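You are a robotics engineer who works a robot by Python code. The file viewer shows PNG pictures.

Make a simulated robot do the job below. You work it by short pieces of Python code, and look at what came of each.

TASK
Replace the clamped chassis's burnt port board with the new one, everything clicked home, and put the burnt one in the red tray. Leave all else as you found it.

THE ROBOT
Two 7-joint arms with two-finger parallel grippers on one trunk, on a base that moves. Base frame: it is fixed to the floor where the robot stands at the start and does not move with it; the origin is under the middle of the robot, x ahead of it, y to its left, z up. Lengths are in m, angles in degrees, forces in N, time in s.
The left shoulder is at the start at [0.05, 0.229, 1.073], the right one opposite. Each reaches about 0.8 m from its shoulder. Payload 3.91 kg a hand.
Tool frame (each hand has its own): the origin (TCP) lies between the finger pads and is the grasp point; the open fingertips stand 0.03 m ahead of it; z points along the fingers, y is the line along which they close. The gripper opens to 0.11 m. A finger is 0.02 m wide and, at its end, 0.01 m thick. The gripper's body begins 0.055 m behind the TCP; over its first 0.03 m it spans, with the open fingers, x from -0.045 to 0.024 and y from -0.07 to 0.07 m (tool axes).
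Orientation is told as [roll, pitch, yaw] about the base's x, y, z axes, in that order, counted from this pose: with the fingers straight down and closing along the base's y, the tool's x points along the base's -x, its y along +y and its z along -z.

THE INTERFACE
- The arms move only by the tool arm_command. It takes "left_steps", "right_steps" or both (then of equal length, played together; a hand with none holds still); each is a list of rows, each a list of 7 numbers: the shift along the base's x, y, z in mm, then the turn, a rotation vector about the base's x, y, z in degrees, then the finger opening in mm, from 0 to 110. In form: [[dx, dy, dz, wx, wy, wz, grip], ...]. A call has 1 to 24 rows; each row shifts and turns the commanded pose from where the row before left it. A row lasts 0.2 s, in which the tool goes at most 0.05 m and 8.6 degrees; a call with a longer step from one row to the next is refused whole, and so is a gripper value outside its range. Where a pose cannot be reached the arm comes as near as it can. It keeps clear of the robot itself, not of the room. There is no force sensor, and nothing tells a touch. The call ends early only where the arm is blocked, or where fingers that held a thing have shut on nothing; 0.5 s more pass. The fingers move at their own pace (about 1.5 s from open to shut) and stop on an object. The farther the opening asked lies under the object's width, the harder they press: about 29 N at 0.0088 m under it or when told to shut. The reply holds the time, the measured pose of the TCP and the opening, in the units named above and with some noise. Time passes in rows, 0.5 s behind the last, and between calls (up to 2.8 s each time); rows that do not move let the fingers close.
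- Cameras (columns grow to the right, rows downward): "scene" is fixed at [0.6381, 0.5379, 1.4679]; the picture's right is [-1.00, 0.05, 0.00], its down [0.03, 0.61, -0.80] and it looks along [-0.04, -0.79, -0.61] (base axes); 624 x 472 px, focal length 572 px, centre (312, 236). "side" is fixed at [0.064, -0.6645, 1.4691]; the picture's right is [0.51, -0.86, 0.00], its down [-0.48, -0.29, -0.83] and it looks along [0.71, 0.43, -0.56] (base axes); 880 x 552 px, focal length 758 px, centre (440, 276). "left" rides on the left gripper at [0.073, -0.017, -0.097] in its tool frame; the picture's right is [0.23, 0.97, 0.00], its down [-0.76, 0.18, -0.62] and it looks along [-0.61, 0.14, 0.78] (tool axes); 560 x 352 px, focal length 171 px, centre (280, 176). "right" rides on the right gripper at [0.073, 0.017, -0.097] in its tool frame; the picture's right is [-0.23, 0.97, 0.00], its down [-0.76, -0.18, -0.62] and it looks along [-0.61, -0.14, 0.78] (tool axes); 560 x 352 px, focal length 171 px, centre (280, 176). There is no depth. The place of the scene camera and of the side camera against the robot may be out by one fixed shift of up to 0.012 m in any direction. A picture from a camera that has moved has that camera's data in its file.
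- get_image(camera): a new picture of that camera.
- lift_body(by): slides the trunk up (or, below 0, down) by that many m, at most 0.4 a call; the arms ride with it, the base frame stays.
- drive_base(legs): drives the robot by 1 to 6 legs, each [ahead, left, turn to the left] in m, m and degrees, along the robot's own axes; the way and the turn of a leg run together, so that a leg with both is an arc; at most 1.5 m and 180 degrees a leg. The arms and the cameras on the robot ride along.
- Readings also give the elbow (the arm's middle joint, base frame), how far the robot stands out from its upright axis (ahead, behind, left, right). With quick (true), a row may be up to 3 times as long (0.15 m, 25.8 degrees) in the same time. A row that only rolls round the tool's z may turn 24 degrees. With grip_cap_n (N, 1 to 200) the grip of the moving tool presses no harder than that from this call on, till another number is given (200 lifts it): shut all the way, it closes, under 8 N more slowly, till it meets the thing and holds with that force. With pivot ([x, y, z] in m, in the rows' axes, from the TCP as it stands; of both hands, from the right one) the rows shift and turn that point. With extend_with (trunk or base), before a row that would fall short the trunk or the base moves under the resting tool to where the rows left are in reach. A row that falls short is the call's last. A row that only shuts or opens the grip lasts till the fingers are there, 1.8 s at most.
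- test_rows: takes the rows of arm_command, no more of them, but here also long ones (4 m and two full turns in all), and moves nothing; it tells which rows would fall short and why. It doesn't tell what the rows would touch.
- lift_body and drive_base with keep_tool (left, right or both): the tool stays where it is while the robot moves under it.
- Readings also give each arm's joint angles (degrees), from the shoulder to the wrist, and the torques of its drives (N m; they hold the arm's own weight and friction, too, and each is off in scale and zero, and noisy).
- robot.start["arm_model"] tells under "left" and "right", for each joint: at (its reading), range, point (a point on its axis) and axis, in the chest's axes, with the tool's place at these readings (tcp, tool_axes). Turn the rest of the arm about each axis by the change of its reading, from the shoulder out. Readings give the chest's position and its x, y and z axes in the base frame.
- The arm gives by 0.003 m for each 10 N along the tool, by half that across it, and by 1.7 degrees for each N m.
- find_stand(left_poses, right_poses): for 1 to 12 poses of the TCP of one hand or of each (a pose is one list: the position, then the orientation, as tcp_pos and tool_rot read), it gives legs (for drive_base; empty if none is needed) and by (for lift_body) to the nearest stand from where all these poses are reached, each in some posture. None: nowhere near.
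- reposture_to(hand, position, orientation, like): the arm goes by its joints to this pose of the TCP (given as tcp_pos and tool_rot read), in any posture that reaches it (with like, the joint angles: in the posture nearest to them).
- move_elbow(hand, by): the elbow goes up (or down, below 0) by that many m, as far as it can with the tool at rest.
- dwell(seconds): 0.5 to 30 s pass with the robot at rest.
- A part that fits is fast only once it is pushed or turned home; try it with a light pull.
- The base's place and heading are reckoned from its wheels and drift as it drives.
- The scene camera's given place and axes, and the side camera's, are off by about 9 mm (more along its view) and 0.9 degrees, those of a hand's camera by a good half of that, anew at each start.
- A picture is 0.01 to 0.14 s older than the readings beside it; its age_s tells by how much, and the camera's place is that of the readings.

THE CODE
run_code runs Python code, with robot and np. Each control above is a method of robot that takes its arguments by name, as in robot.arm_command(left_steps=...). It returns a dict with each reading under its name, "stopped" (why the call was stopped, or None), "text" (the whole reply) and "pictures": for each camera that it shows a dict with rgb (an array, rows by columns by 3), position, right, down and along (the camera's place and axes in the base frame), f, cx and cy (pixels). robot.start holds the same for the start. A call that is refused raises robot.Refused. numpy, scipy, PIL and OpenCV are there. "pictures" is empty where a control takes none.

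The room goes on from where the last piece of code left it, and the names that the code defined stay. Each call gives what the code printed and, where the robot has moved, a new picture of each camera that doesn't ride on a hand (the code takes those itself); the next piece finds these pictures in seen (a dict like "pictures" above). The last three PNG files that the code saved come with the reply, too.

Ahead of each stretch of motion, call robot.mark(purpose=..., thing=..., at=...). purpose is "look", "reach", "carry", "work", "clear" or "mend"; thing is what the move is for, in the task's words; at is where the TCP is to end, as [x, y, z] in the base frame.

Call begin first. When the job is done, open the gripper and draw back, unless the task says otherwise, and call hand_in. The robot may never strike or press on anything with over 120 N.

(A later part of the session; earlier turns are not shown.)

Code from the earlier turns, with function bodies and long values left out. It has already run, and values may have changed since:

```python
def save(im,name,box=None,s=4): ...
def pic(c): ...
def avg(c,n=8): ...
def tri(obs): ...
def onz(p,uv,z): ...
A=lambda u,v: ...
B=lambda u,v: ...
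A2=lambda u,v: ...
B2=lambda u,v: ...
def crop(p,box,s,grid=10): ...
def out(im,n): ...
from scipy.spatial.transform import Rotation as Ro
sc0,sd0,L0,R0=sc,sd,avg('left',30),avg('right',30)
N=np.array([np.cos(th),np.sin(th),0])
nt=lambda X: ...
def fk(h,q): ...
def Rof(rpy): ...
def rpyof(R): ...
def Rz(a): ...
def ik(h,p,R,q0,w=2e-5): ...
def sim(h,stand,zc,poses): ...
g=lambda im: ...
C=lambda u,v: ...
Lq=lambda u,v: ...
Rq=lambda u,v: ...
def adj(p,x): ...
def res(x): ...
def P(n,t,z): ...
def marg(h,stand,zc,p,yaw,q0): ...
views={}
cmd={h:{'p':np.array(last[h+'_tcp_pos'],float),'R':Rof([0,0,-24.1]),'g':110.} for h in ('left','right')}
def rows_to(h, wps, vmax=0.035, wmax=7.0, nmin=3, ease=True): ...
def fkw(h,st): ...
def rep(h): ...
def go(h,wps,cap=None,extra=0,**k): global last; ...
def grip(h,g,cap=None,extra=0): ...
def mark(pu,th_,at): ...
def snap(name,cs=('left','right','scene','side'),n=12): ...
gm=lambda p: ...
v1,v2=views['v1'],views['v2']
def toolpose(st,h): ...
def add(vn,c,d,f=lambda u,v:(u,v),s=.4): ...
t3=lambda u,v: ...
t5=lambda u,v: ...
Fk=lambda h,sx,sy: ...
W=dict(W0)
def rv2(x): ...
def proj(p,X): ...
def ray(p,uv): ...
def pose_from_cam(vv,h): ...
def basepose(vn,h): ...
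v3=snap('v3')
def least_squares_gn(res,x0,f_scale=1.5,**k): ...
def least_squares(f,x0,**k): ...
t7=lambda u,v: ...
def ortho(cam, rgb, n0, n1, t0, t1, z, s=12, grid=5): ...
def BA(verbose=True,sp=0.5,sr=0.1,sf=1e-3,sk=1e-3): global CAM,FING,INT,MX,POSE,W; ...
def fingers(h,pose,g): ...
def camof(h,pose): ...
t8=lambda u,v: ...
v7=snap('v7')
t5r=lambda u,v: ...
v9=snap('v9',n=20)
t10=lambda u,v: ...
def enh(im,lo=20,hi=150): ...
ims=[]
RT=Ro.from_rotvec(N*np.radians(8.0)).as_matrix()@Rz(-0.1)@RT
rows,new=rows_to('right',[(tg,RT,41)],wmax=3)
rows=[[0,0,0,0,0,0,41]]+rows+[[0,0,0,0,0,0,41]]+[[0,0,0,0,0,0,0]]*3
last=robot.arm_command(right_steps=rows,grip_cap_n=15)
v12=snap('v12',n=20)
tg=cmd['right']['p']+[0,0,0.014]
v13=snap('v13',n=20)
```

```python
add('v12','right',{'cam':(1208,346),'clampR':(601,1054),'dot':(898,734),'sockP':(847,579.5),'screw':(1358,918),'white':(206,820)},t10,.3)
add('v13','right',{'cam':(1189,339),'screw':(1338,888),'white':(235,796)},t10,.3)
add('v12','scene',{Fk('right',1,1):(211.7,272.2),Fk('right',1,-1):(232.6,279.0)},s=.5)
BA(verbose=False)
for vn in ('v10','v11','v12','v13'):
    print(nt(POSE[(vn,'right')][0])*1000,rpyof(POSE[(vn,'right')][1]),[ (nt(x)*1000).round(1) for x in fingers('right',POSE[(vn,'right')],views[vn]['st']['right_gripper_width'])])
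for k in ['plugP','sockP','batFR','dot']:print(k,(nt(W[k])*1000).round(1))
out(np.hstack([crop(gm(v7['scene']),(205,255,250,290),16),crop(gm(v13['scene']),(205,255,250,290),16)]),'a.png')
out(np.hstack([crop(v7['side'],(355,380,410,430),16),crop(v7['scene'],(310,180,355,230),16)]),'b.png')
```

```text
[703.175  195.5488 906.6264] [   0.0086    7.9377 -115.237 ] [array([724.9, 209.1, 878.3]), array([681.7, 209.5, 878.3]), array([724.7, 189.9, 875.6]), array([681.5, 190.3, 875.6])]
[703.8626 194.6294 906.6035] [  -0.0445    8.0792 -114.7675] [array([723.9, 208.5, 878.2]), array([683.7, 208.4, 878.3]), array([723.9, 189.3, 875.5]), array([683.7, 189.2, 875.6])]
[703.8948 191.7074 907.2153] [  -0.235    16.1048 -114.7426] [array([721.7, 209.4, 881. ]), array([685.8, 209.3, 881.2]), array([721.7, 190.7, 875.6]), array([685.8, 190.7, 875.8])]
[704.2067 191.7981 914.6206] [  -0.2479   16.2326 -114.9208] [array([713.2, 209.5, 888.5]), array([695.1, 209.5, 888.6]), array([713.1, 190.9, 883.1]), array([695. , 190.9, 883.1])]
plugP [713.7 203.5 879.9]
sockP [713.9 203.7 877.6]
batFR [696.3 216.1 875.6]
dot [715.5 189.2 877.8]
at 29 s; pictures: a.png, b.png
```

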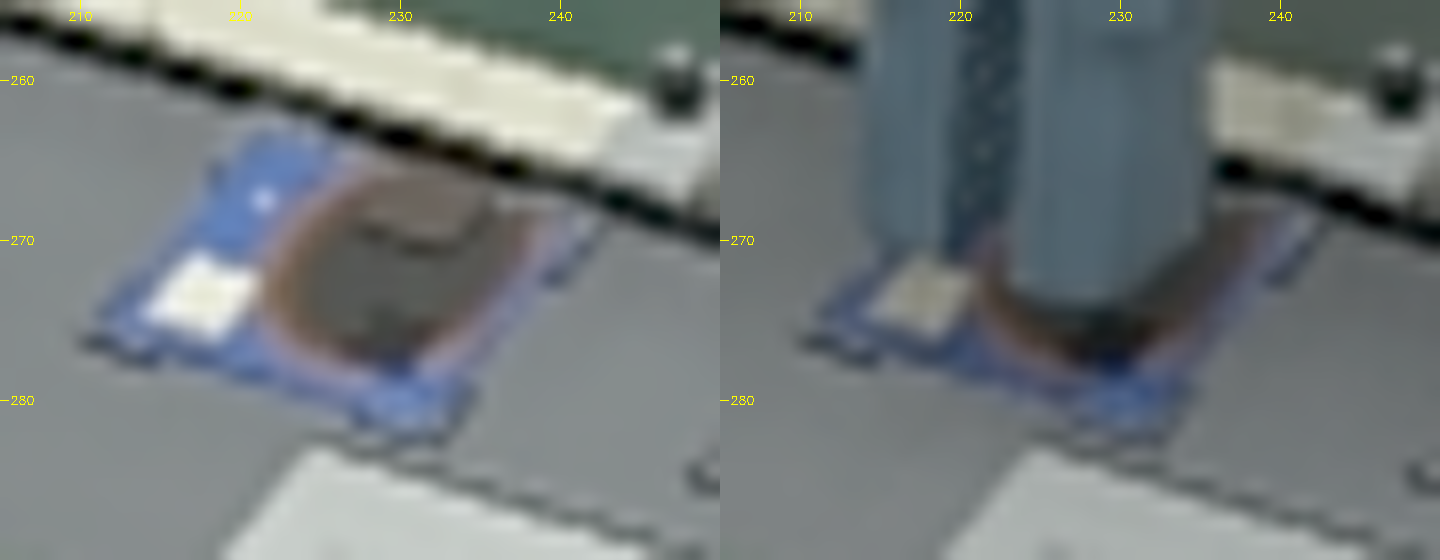

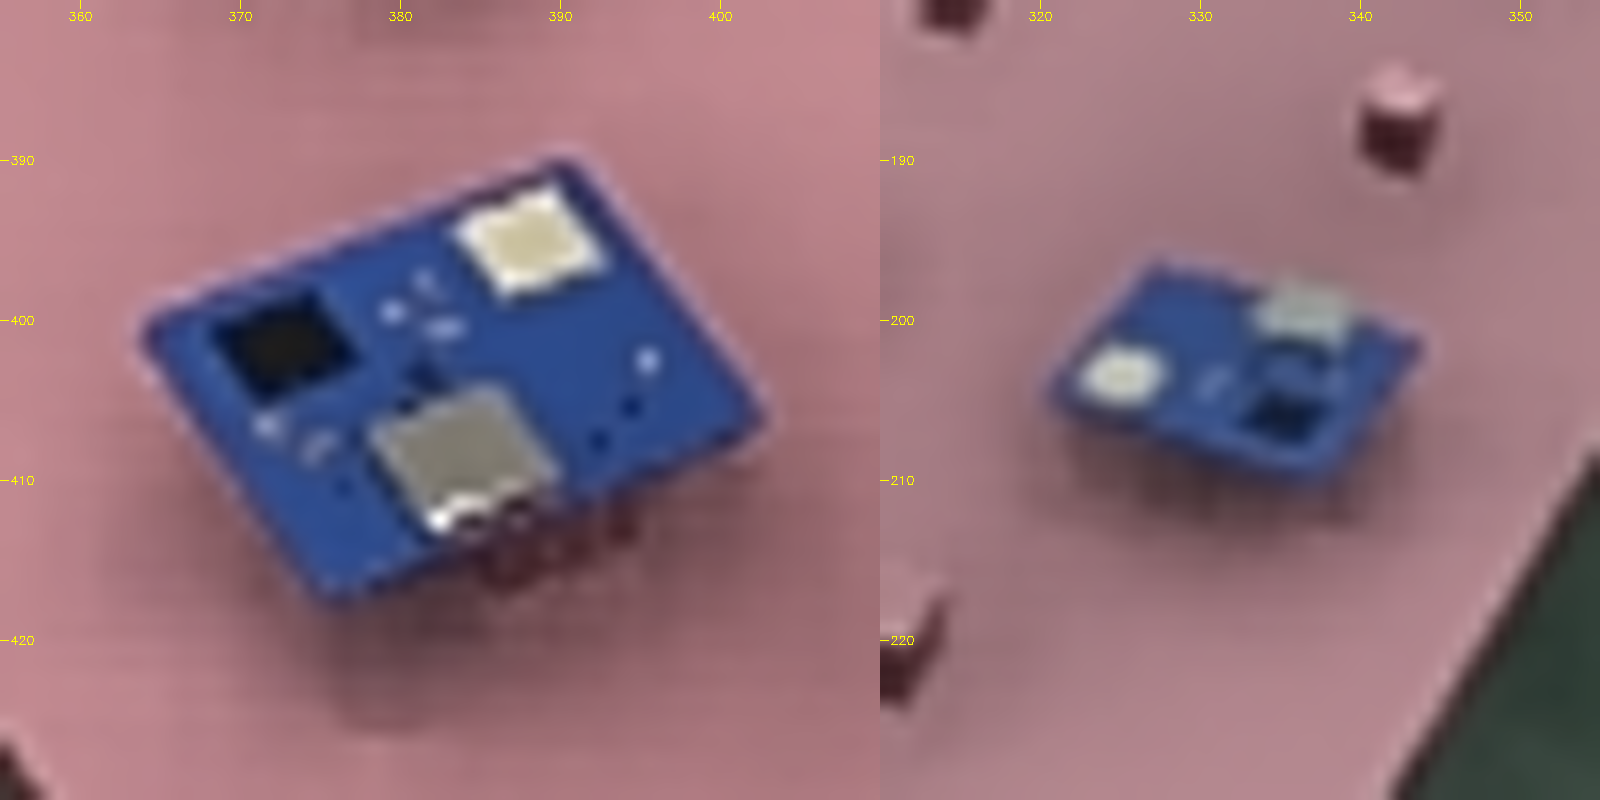

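```python
p13,R13=POSE[('v13','right')]
cmd['right']={'p':p13.copy(),'R':R13.copy(),'g':0}
RT=Rof([0,19,-114.9])
def corner_off(th): a=np.radians(th);return -9.6*np.cos(a)+30*np.sin(a),-9.6*np.sin(a)-30*np.cos(a)
dt,dz=corner_off(19);tg=P(0.7038,(191.0-dt)/1000,(874.2-dz)/1000);print(nt(tg))
mark('mend','burnt port board',tg)
rows,new=rows_to('right',[(tg,RT,41)],vmax=0.003)
rows=[[0,0,0,0,0,0,41]]+rows
last=robot.arm_command(right_steps=rows,grip_cap_n=200);cmd['right']=new;rep('right');print(last['left_gripper_width'])
v14=snap('v14',n=20)
out(crop(v14['right'],(200,90,340,200),10,10),'a.png')
out(crop(gm(v14['scene']),(190,235,260,300),11),'b.png')
```

```text
[0.7038 0.1903 0.9057]
right cmd [703.8    190.3099 905.691 ] read [703.9 190.2 906.6] [0.1, 18.8, -114.9] w 0.041 fk [ 390.8  -79.2 -166.3] [  0.09  18.82 -90.82] 
  q [97.6, 42.5, -96.1, 117.4, -80.5, 68.4, -15.8] tq [9.85, -0.25, 4.63, -1.16, 0.04, -0.45, -0.07] chest [0.3938, 0.1086, 1.0712] [-0.293, 0.21] stopped None
0.0059
at 31 s; pictures: scene, side, a.png, b.png
```

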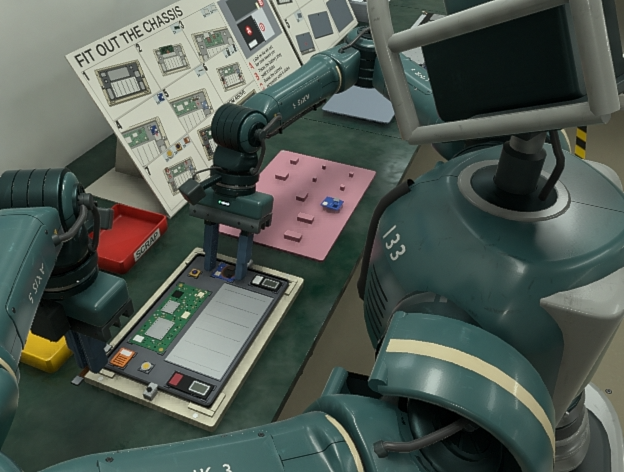

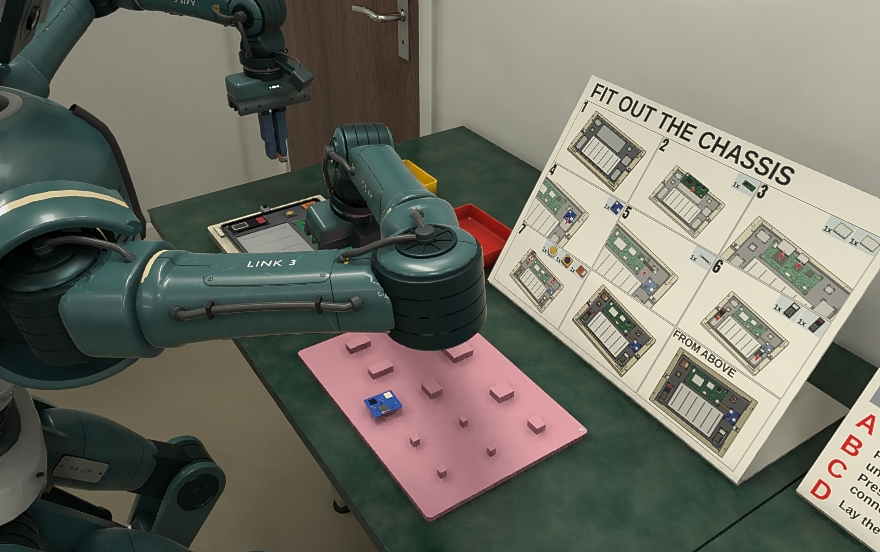

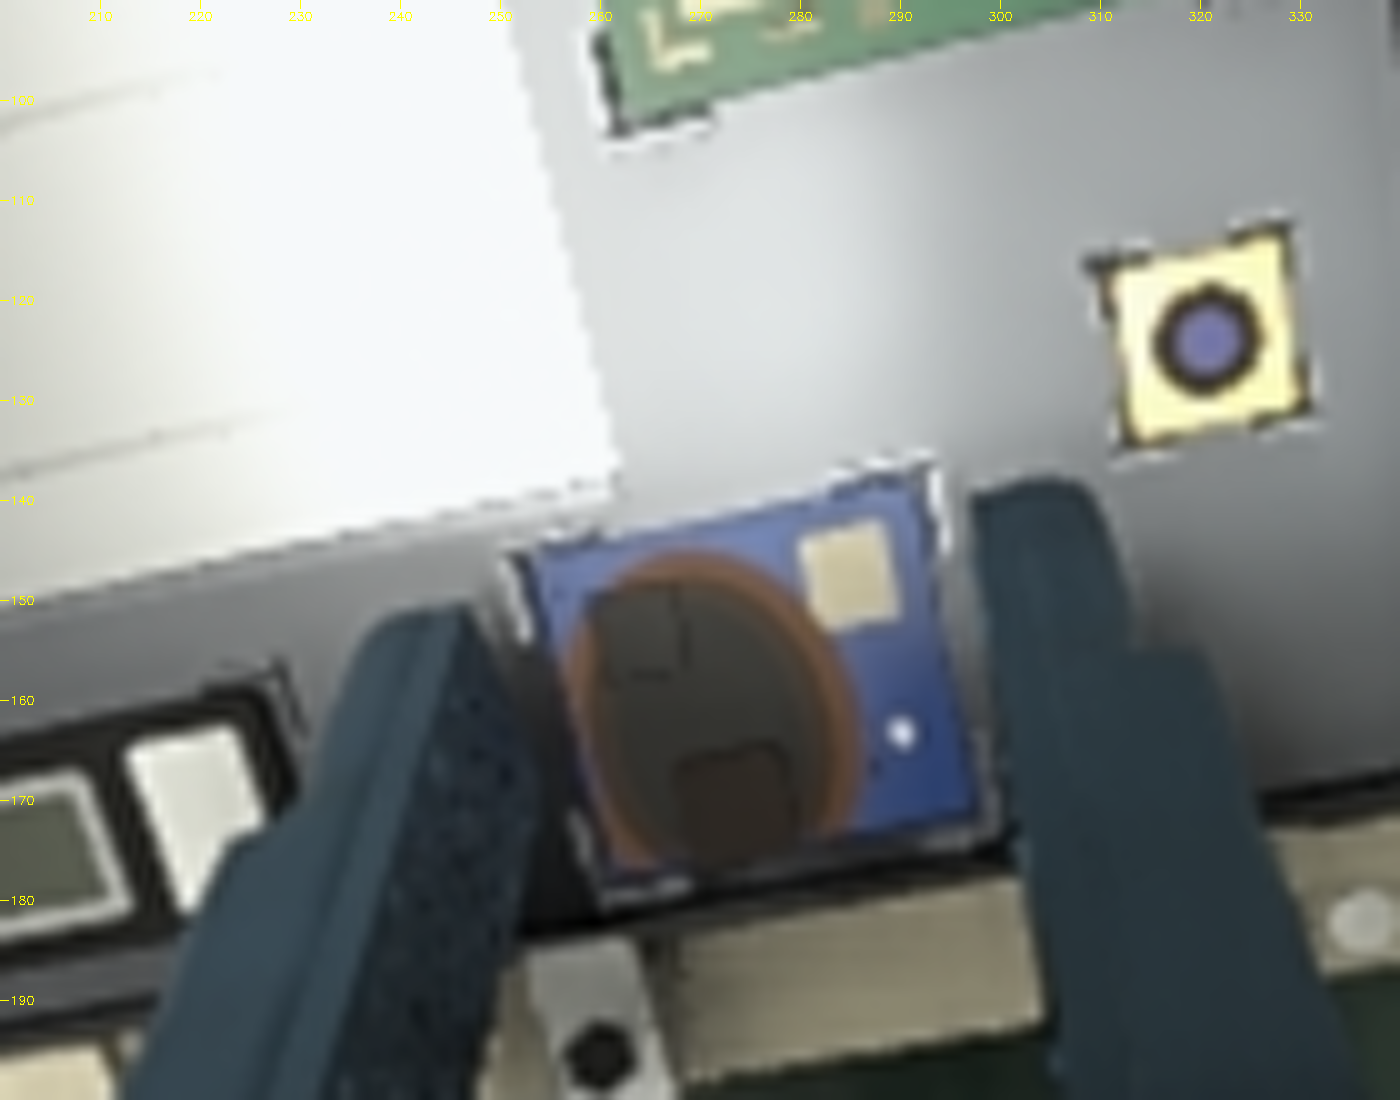

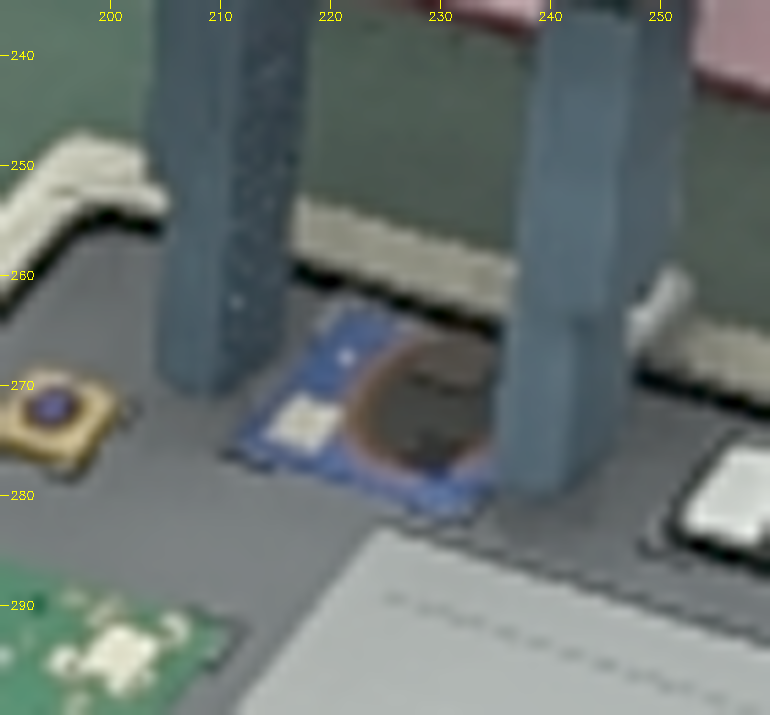

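```python
grip('right',0,extra=2)
v15=snap('v15',cs=('right','scene'),n=12)
if last['right_gripper_width']>0.031 and last['right_gripper_width']<0.035:
    tg=cmd['right']['p']+[0,0,0.0040]
    mark('work','burnt port board',tg+[0,0,0.012])
    go('right',[(tg,None,0)],vmax=0.001)
    v16=snap('v16',cs=('right','scene'),n=12)
    out(np.hstack([crop(v15['right'],(230,125,320,195),9,10),crop(v16['right'],(230,125,320,195),9,10)]),'a.png')
    out(np.hstack([crop(gm(v15['scene']),(195,245,255,295),13),crop(gm(v16['scene']),(195,245,255,295),13)]),'b.png')
```

```text
right cmd [703.8    190.3099 905.691 ] read [704.1 190.2 906.6] [0.1, 18.9, -114.9] w 0.0331 fk [ 390.9  -79.5 -166.7] [  0.02  18.93 -90.95] 
  q [97.5, 42.6, -96.1, 117.4, -80.5, 68.3, -15.8] tq [9.89, -0.47, 4.03, -0.67, 0.0, -0.26, -0.03] chest [0.3938, 0.1087, 1.0712] [-0.293, 0.21] stopped None
right cmd [703.8    190.3099 909.691 ] read [705.2 191.5 909.5] [0.0, 18.8, -114.9] w 0.0329 fk [ 391.1  -78.9 -163.5] [  0.22  18.9  -90.83] 
  q [97.8, 42.5, -95.8, 117.4, -80.3, 68.6, -15.7] tq [11.32, 0.25, 5.41, -1.22, 0.14, -0.39, -0.04] chest [0.394, 0.1086, 1.0712] [-0.293, 0.21] stopped None
at 34 s; pictures: scene, side, a.png, b.png
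```

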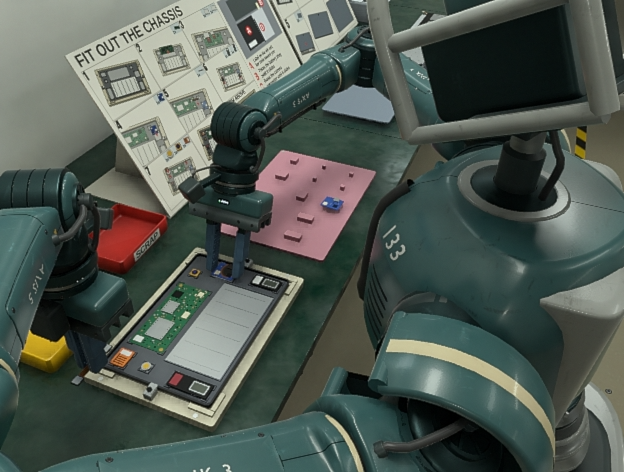

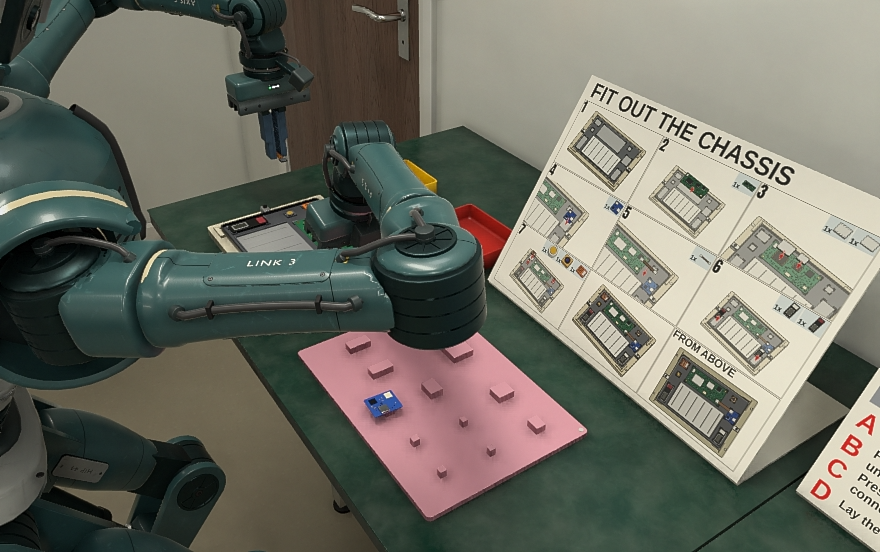

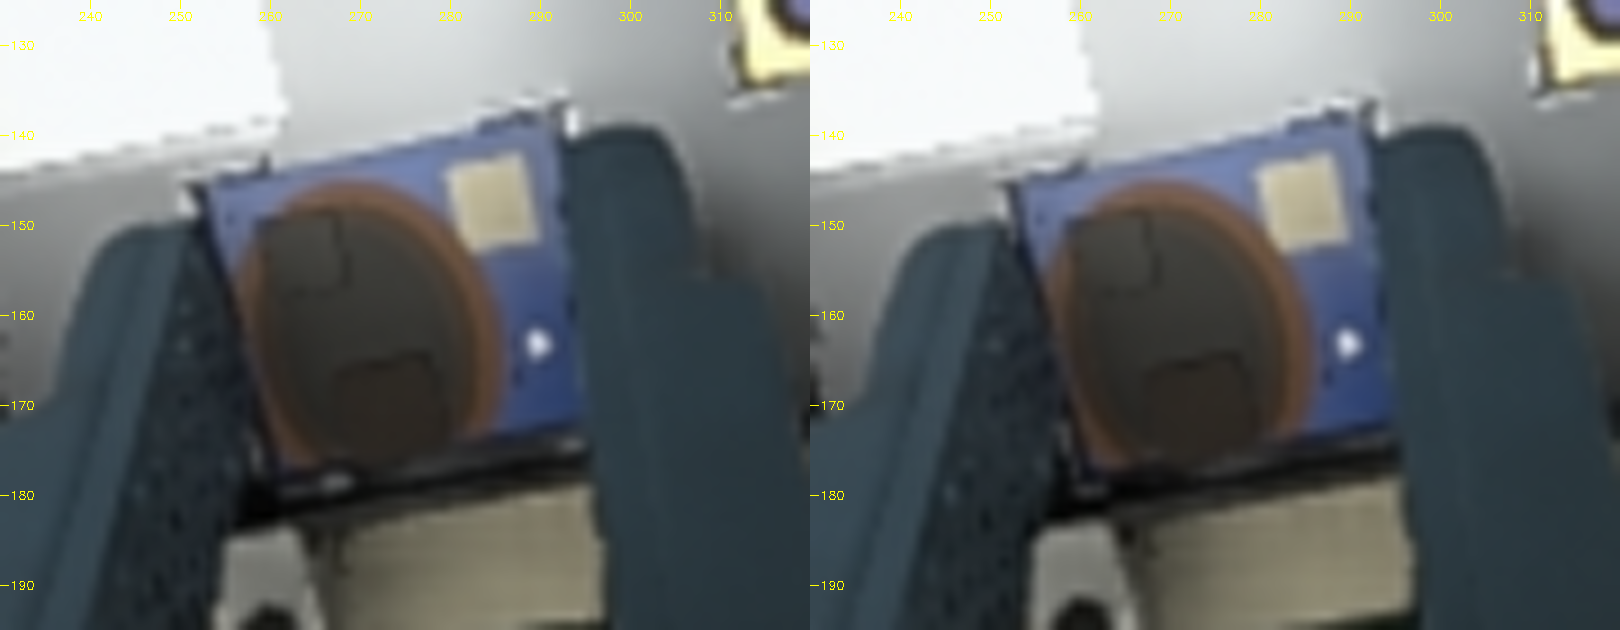

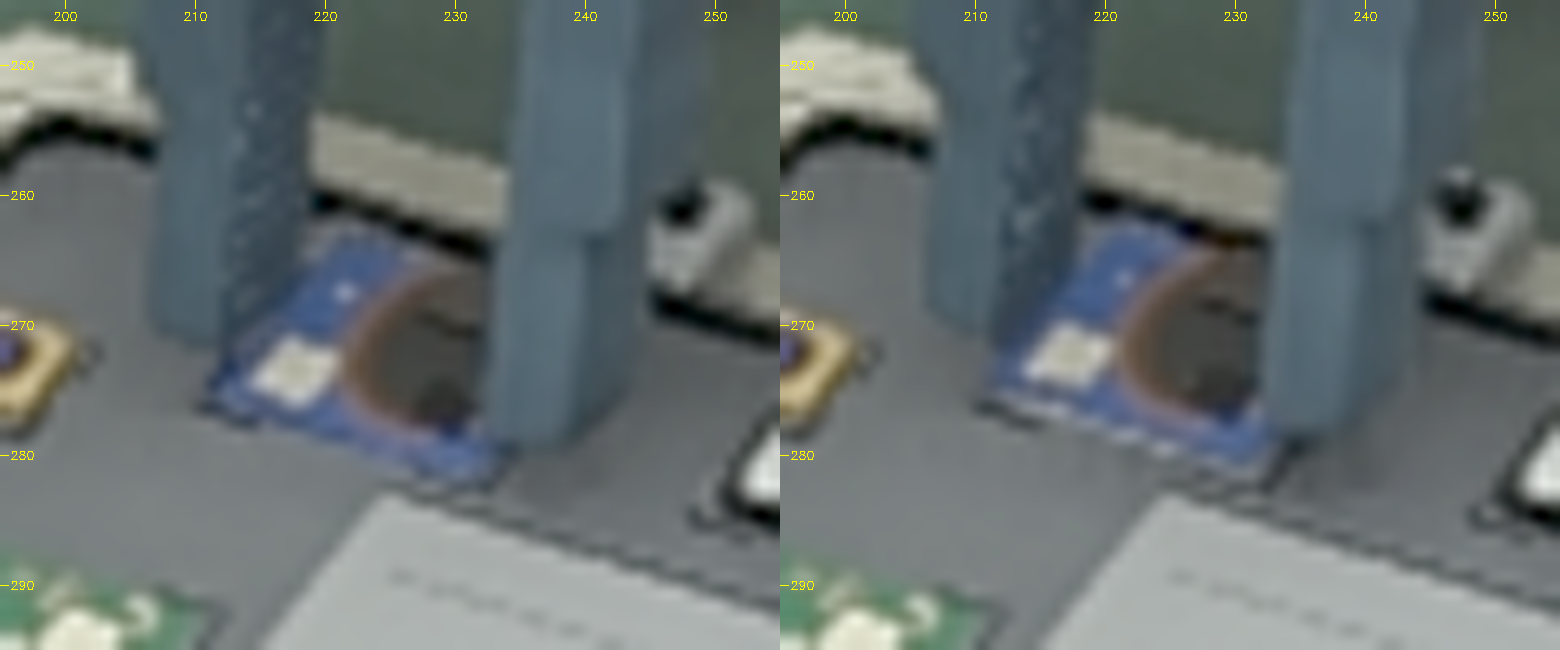

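```python
for k in ['nearL','nearR','farL','sheetBL','sheetTL','matC']:print(k,(nt(W[k])*1000).round(1))
R15=Rof([0,15,-114.9])
wps=[(P(0.7038,0.1905,0.925),None,0),(P(0.712,0.192,0.938),None,0),(P(0.74,0.196,0.944),None,0),(P(0.875,0.210,0.944),R15,0),(P(0.897,0.212,0.938),None,0),(P(0.902,0.212,0.925),None,0)]
r1,n1=rows_to('right',wps[:1],vmax=0.006,ease=False);keep=cmd['right'];cmd['right']=n1
r2,n2=rows_to('right',wps[1:],vmax=0.018);cmd['right']=keep
print(len(r1+r2));t=robot.test_rows(right_steps=r1+r2);print(t['text'])
if 'every row' in t['text']:
    mark('carry','burnt port board to the red tray',P(0.902,0.212,0.898))
    last=robot.arm_command(right_steps=r1+r2);cmd['right']=n2;rep('right')
    v17=snap('v17')
    out(crop(v17['right'],(130,40,430,240),5,20),'a.png')
    out(np.hstack([crop(gm(v17['scene']),(60,170,190,280),7),crop(gm(v17['scene']),(200,245,255,300),14)]),'b.png')
```

```text
nearL [853.6 247.8 886.6]
nearR [857.2 123.2 887. ]
farL [948.  251.  887.4]
sheetBL [868.   98.5 862.7]
sheetTL [1017.9   93.4 1125.9]
matC [583.5 100.3 865.6]
17
every row is in reach
right cmd [902. 212. 925.] read [902.5 213.3 925.7] [-0.1, 15.1, -114.9] w 0.0329 fk [ 589.7  -59.1 -146.9] [ -0.02  14.98 -90.87] 
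  q [95.6, 15.7, -93.5, 57.7, -73.3, 81.1, -48.0] tq [16.38, 0.35, 4.43, -0.64, 0.11, -0.33, 0.06] chest [0.3933, 0.1077, 1.0733] [-0.293, 0.21] stopped None
at 37 s; pictures: scene, side, a.png, b.png
```

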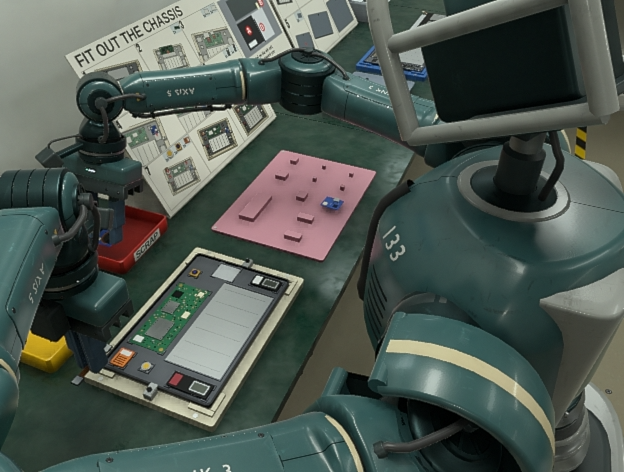

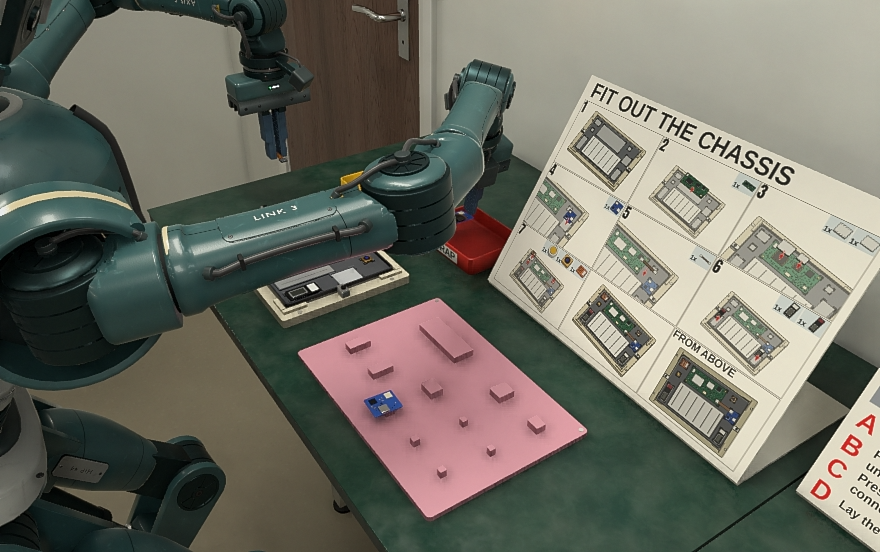

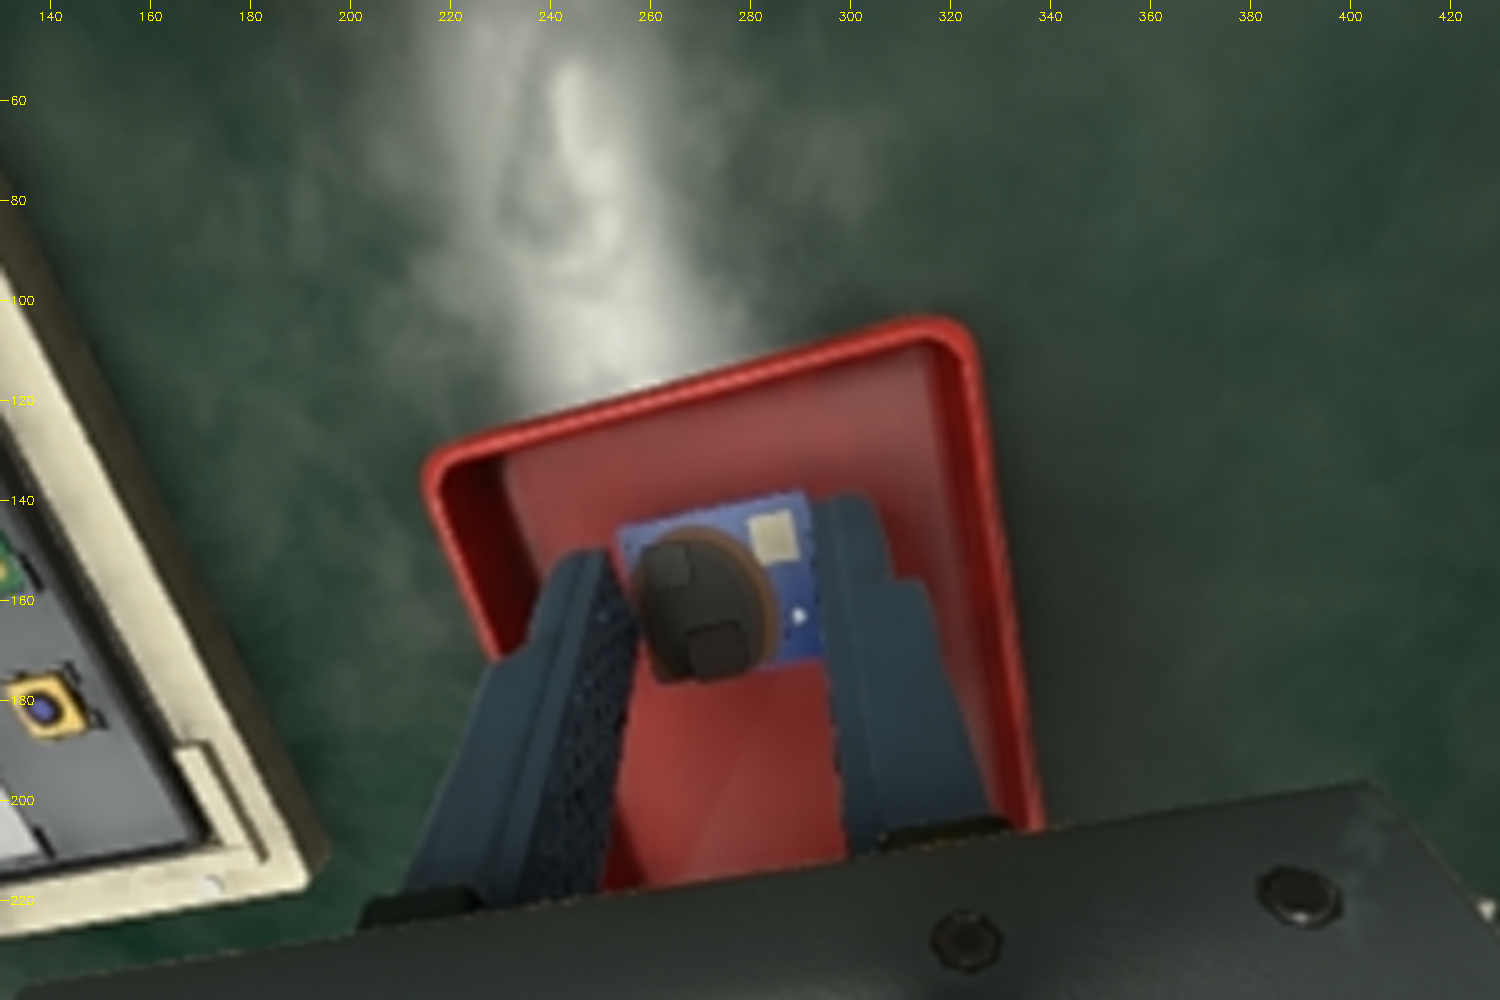

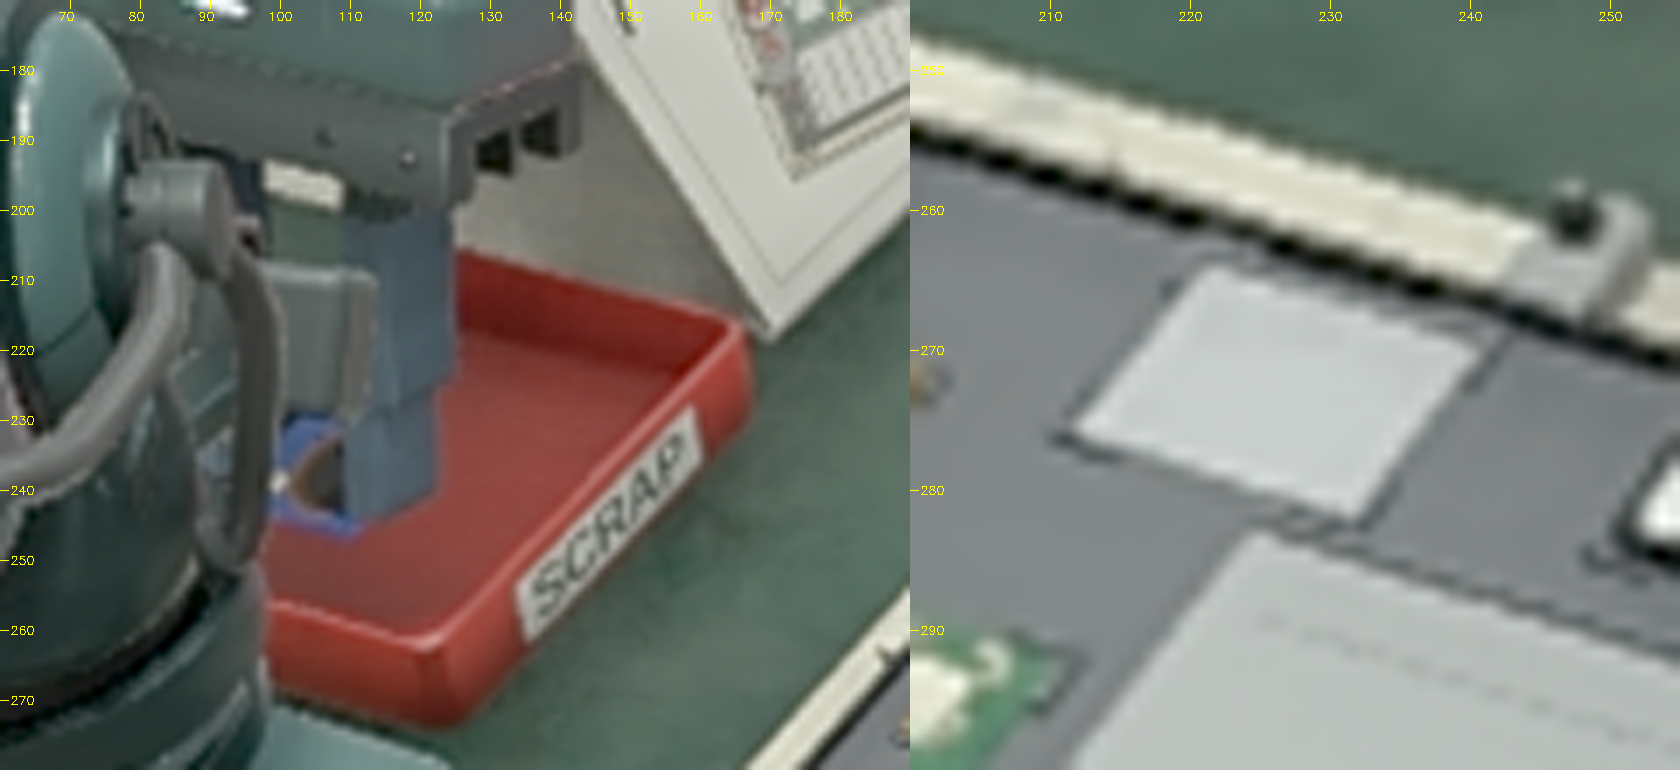

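```python
c17=camof('right',basepose('v17','right'))
for z in (0.862,0.864,0.866,0.868):
    print(z,nt(onz(CAM['side'],(469.5,218),z))*1000,nt(onz(CAM['scene'],(120.5,215.8),z))*1000,nt(onz(c17,(130+503/5,40+470/5),z))*1000,nt(onz(c17,(130+925/5,40+360/5),z))*1000,nt(onz(CAM['side'],(471,274.8),z))*1000)
for k in ['newconn','newusb','newchip']:print(k,(nt(W[k])*1000).round(1))
zz=W['newconn'][2]*1000
out(np.hstack([ortho(CAM['side'],sd0['rgb'],595,648,-68,-18,zz,s=11),ortho(CAM['scene'],sc0['rgb'],595,648,-68,-18,zz,s=11),ortho(CAM[('v1','right')],v1['right']['rgb'],595,648,-68,-18,zz,s=11)]),'a.png')
out(np.hstack([ortho(CAM['side'],v17['side']['rgb'],678,728,172,220,875.5,s=14),ortho(CAM['scene'],v17['scene']['rgb'],678,728,172,220,875.5,s=14)]),'b.png')
```

```text
0.862 [948.4832 250.9275 862.    ] [951.0995 125.5924 862.    ] [857.9084 242.2694 862.    ] [946.2156 244.6062 862.    ] [858.0118 121.8421 862.    ]
0.864 [946.4159 248.1505 864.    ] [949.1173 127.6694 864.    ] [858.6678 242.4539 864.    ] [945.9821 244.7644 864.    ] [856.2483 119.4985 864.    ]
0.866 [944.3487 245.3736 866.    ] [947.1352 129.7464 866.    ] [859.4272 242.6384 866.    ] [945.7487 244.9227 866.    ] [854.4848 117.1549 866.    ]
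0.868 [942.2815 242.5966 868.    ] [945.153  131.8234 868.    ] [860.1866 242.823  868.    ] [945.5152 245.081  868.    ] [852.7213 114.8112 868.    ]
newconn [631.6 -34.4 876.2]
newusb [616.5 -51.3 877.8]
newchip [612.3 -34.4 877.1]
at 37 s; pictures: a.png, b.png
```

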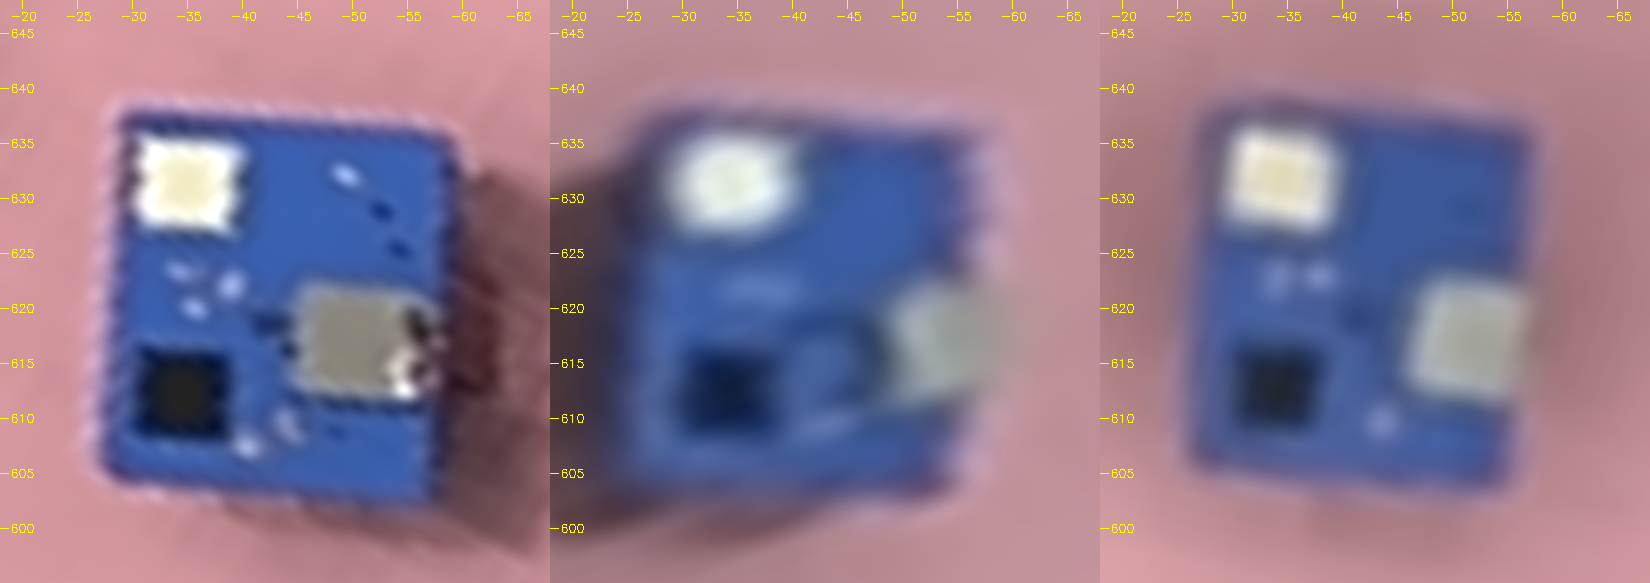

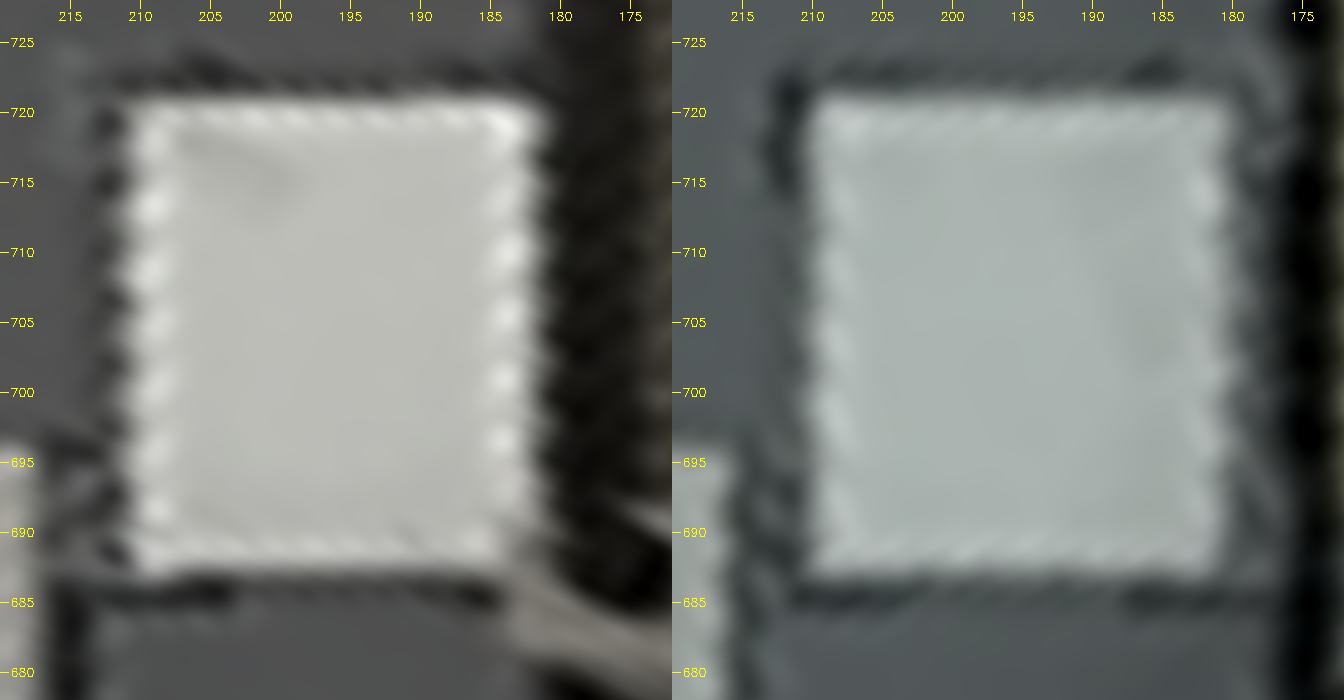

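```python
tg=P(0.902,0.211,0.8972)
mark('carry','burnt port board to the red tray',tg)
go('right',[(tg,None,0)],vmax=0.007)
mark('clear','burnt port board',P(0.895,0.208,0.945))
grip('right',44)
v18=snap('v18',n=6)
out(crop(v18['right'],(130,40,430,240),4,20),'a.png')
RN=Rof([0,19,-118.6])
wps=[(P(0.900,0.211,0.935),None,44),(P(0.87,0.205,0.955),None,44),(P(0.76,0.14,0.965),None,44),(P(0.64,-0.02,0.96),RN,44),(P(0.621,-0.0465,0.94),RN,44)]
rows,_=rows_to('right',wps,vmax=0.03);print(len(rows),robot.test_rows(right_steps=rows)['text'])
```

```text
right cmd [902.  211.  897.2] read [903.6 211.8 897.3] [-0.2, 15.1, -114.9] w 0.0329 fk [ 590.2  -60.4 -175.1] [ -0.06  15.02 -90.95] 
  q [93.0, 16.0, -94.3, 58.1, -74.5, 78.5, -48.4] tq [16.3, -0.21, 4.91, -0.4, 0.13, -0.36, 0.07] chest [0.3932, 0.1078, 1.0733] [-0.293, 0.21] stopped None
right cmd [902.  211.  897.2] read [903.5 211.9 897.3] [-0.1, 15.1, -114.9] w 0.0439 fk [ 589.9  -59.5 -175.1] [ -0.09  15.01 -90.95] 
  q [93.0, 15.9, -94.3, 58.1, -74.5, 78.5, -48.3] tq [16.02, 0.13, 4.73, -0.83, 0.22, -0.22, 0.03] chest [0.3932, 0.1078, 1.0733] [-0.293, 0.21] stopped None
17 every row is in reach
at 39 s; pictures: scene, side, a.png
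```

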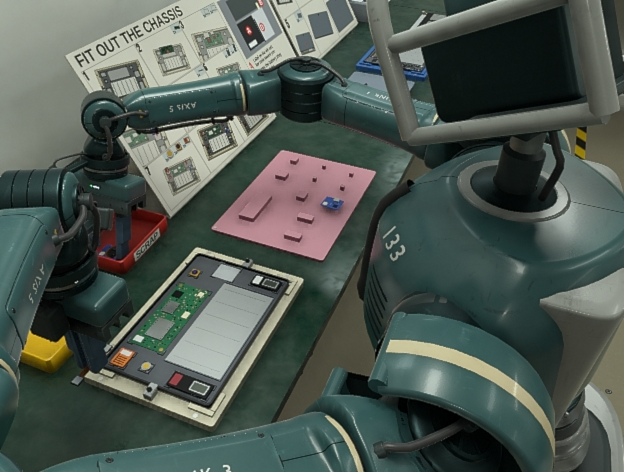

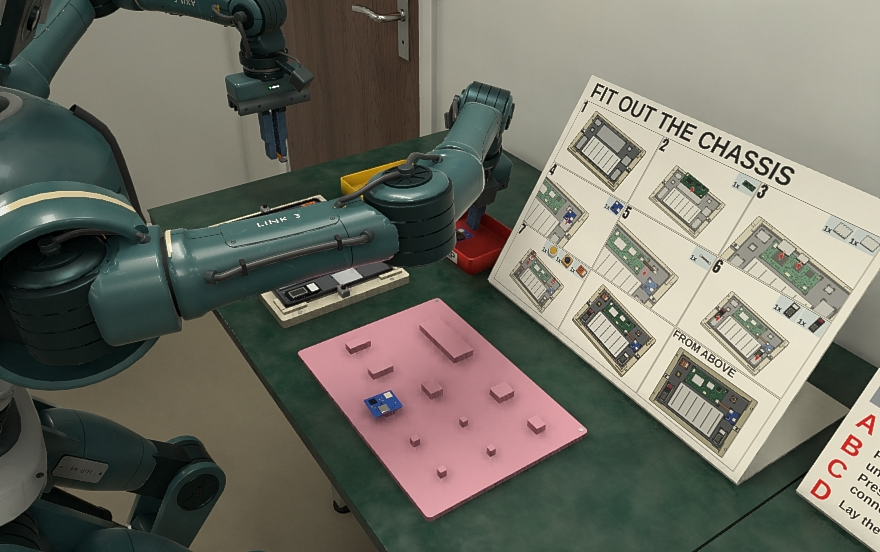

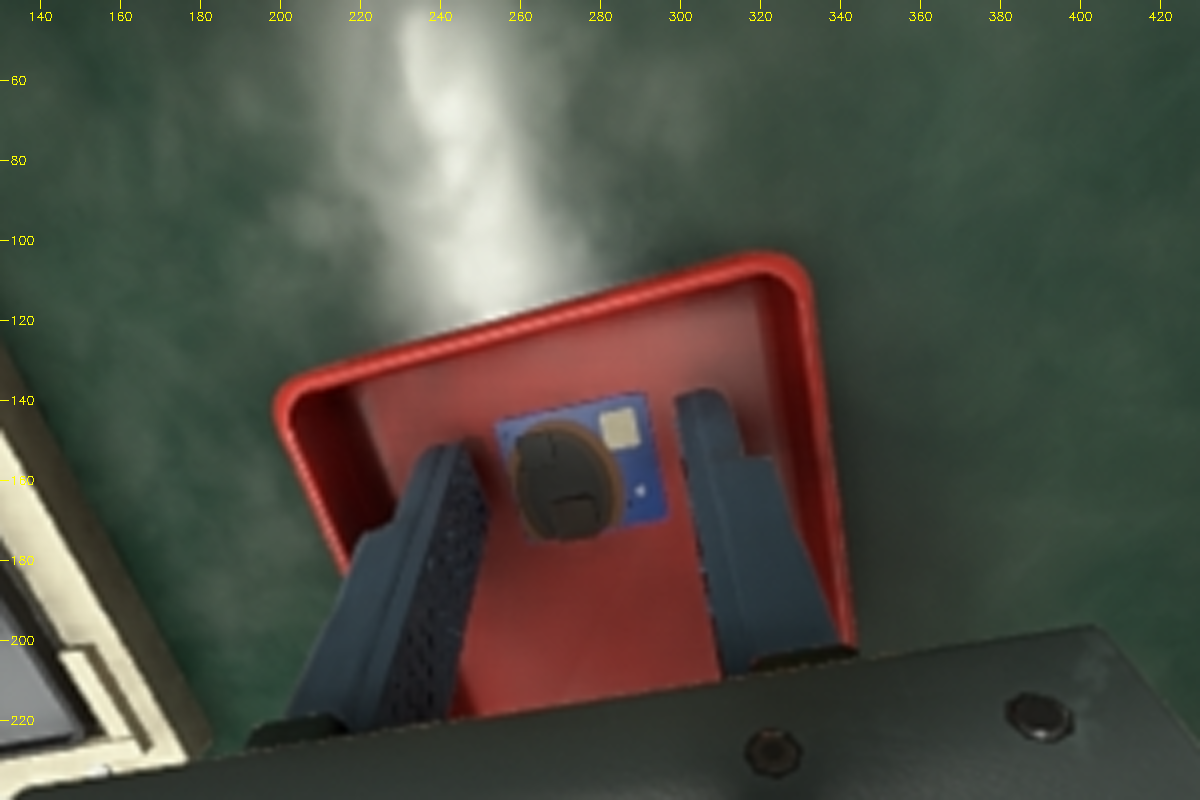

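```python
wps[-1]=(P(0.6205,-0.0465,0.925),RN,44)
mark('reach','new port board',P(0.6205,-0.0465,0.906))
go('right',wps,vmax=0.03)
v19=snap('v19',n=20)
out(crop(v19['right'],(130,0,430,220),5,20),'a.png')
out(crop(v19['right'],(220,115,330,195),12,10),'b.png')
out(np.hstack([crop(gm(v19['scene']),(300,165,365,225),12),crop(gm(v19['side']),(350,365,415,425),12)]),'c.png')
```

```text
right cmd [620.5 -46.5 925. ] read [620.9 -47.8 924.5] [0.1, 19.0, -118.4] w 0.0439 fk [ 304.7 -314.9 -148.4] [  0.17  18.97 -94.4 ] 
  q [97.9, 93.9, -90.7, 130.6, -71.6, 83.1, -48.8] tq [4.42, -1.78, 4.45, -0.48, 0.18, -0.23, 0.05] chest [0.3931, 0.1078, 1.0736] [-0.293, 0.21] stopped None
at 43 s; pictures: scene, side, a.png, b.png, c.png
```

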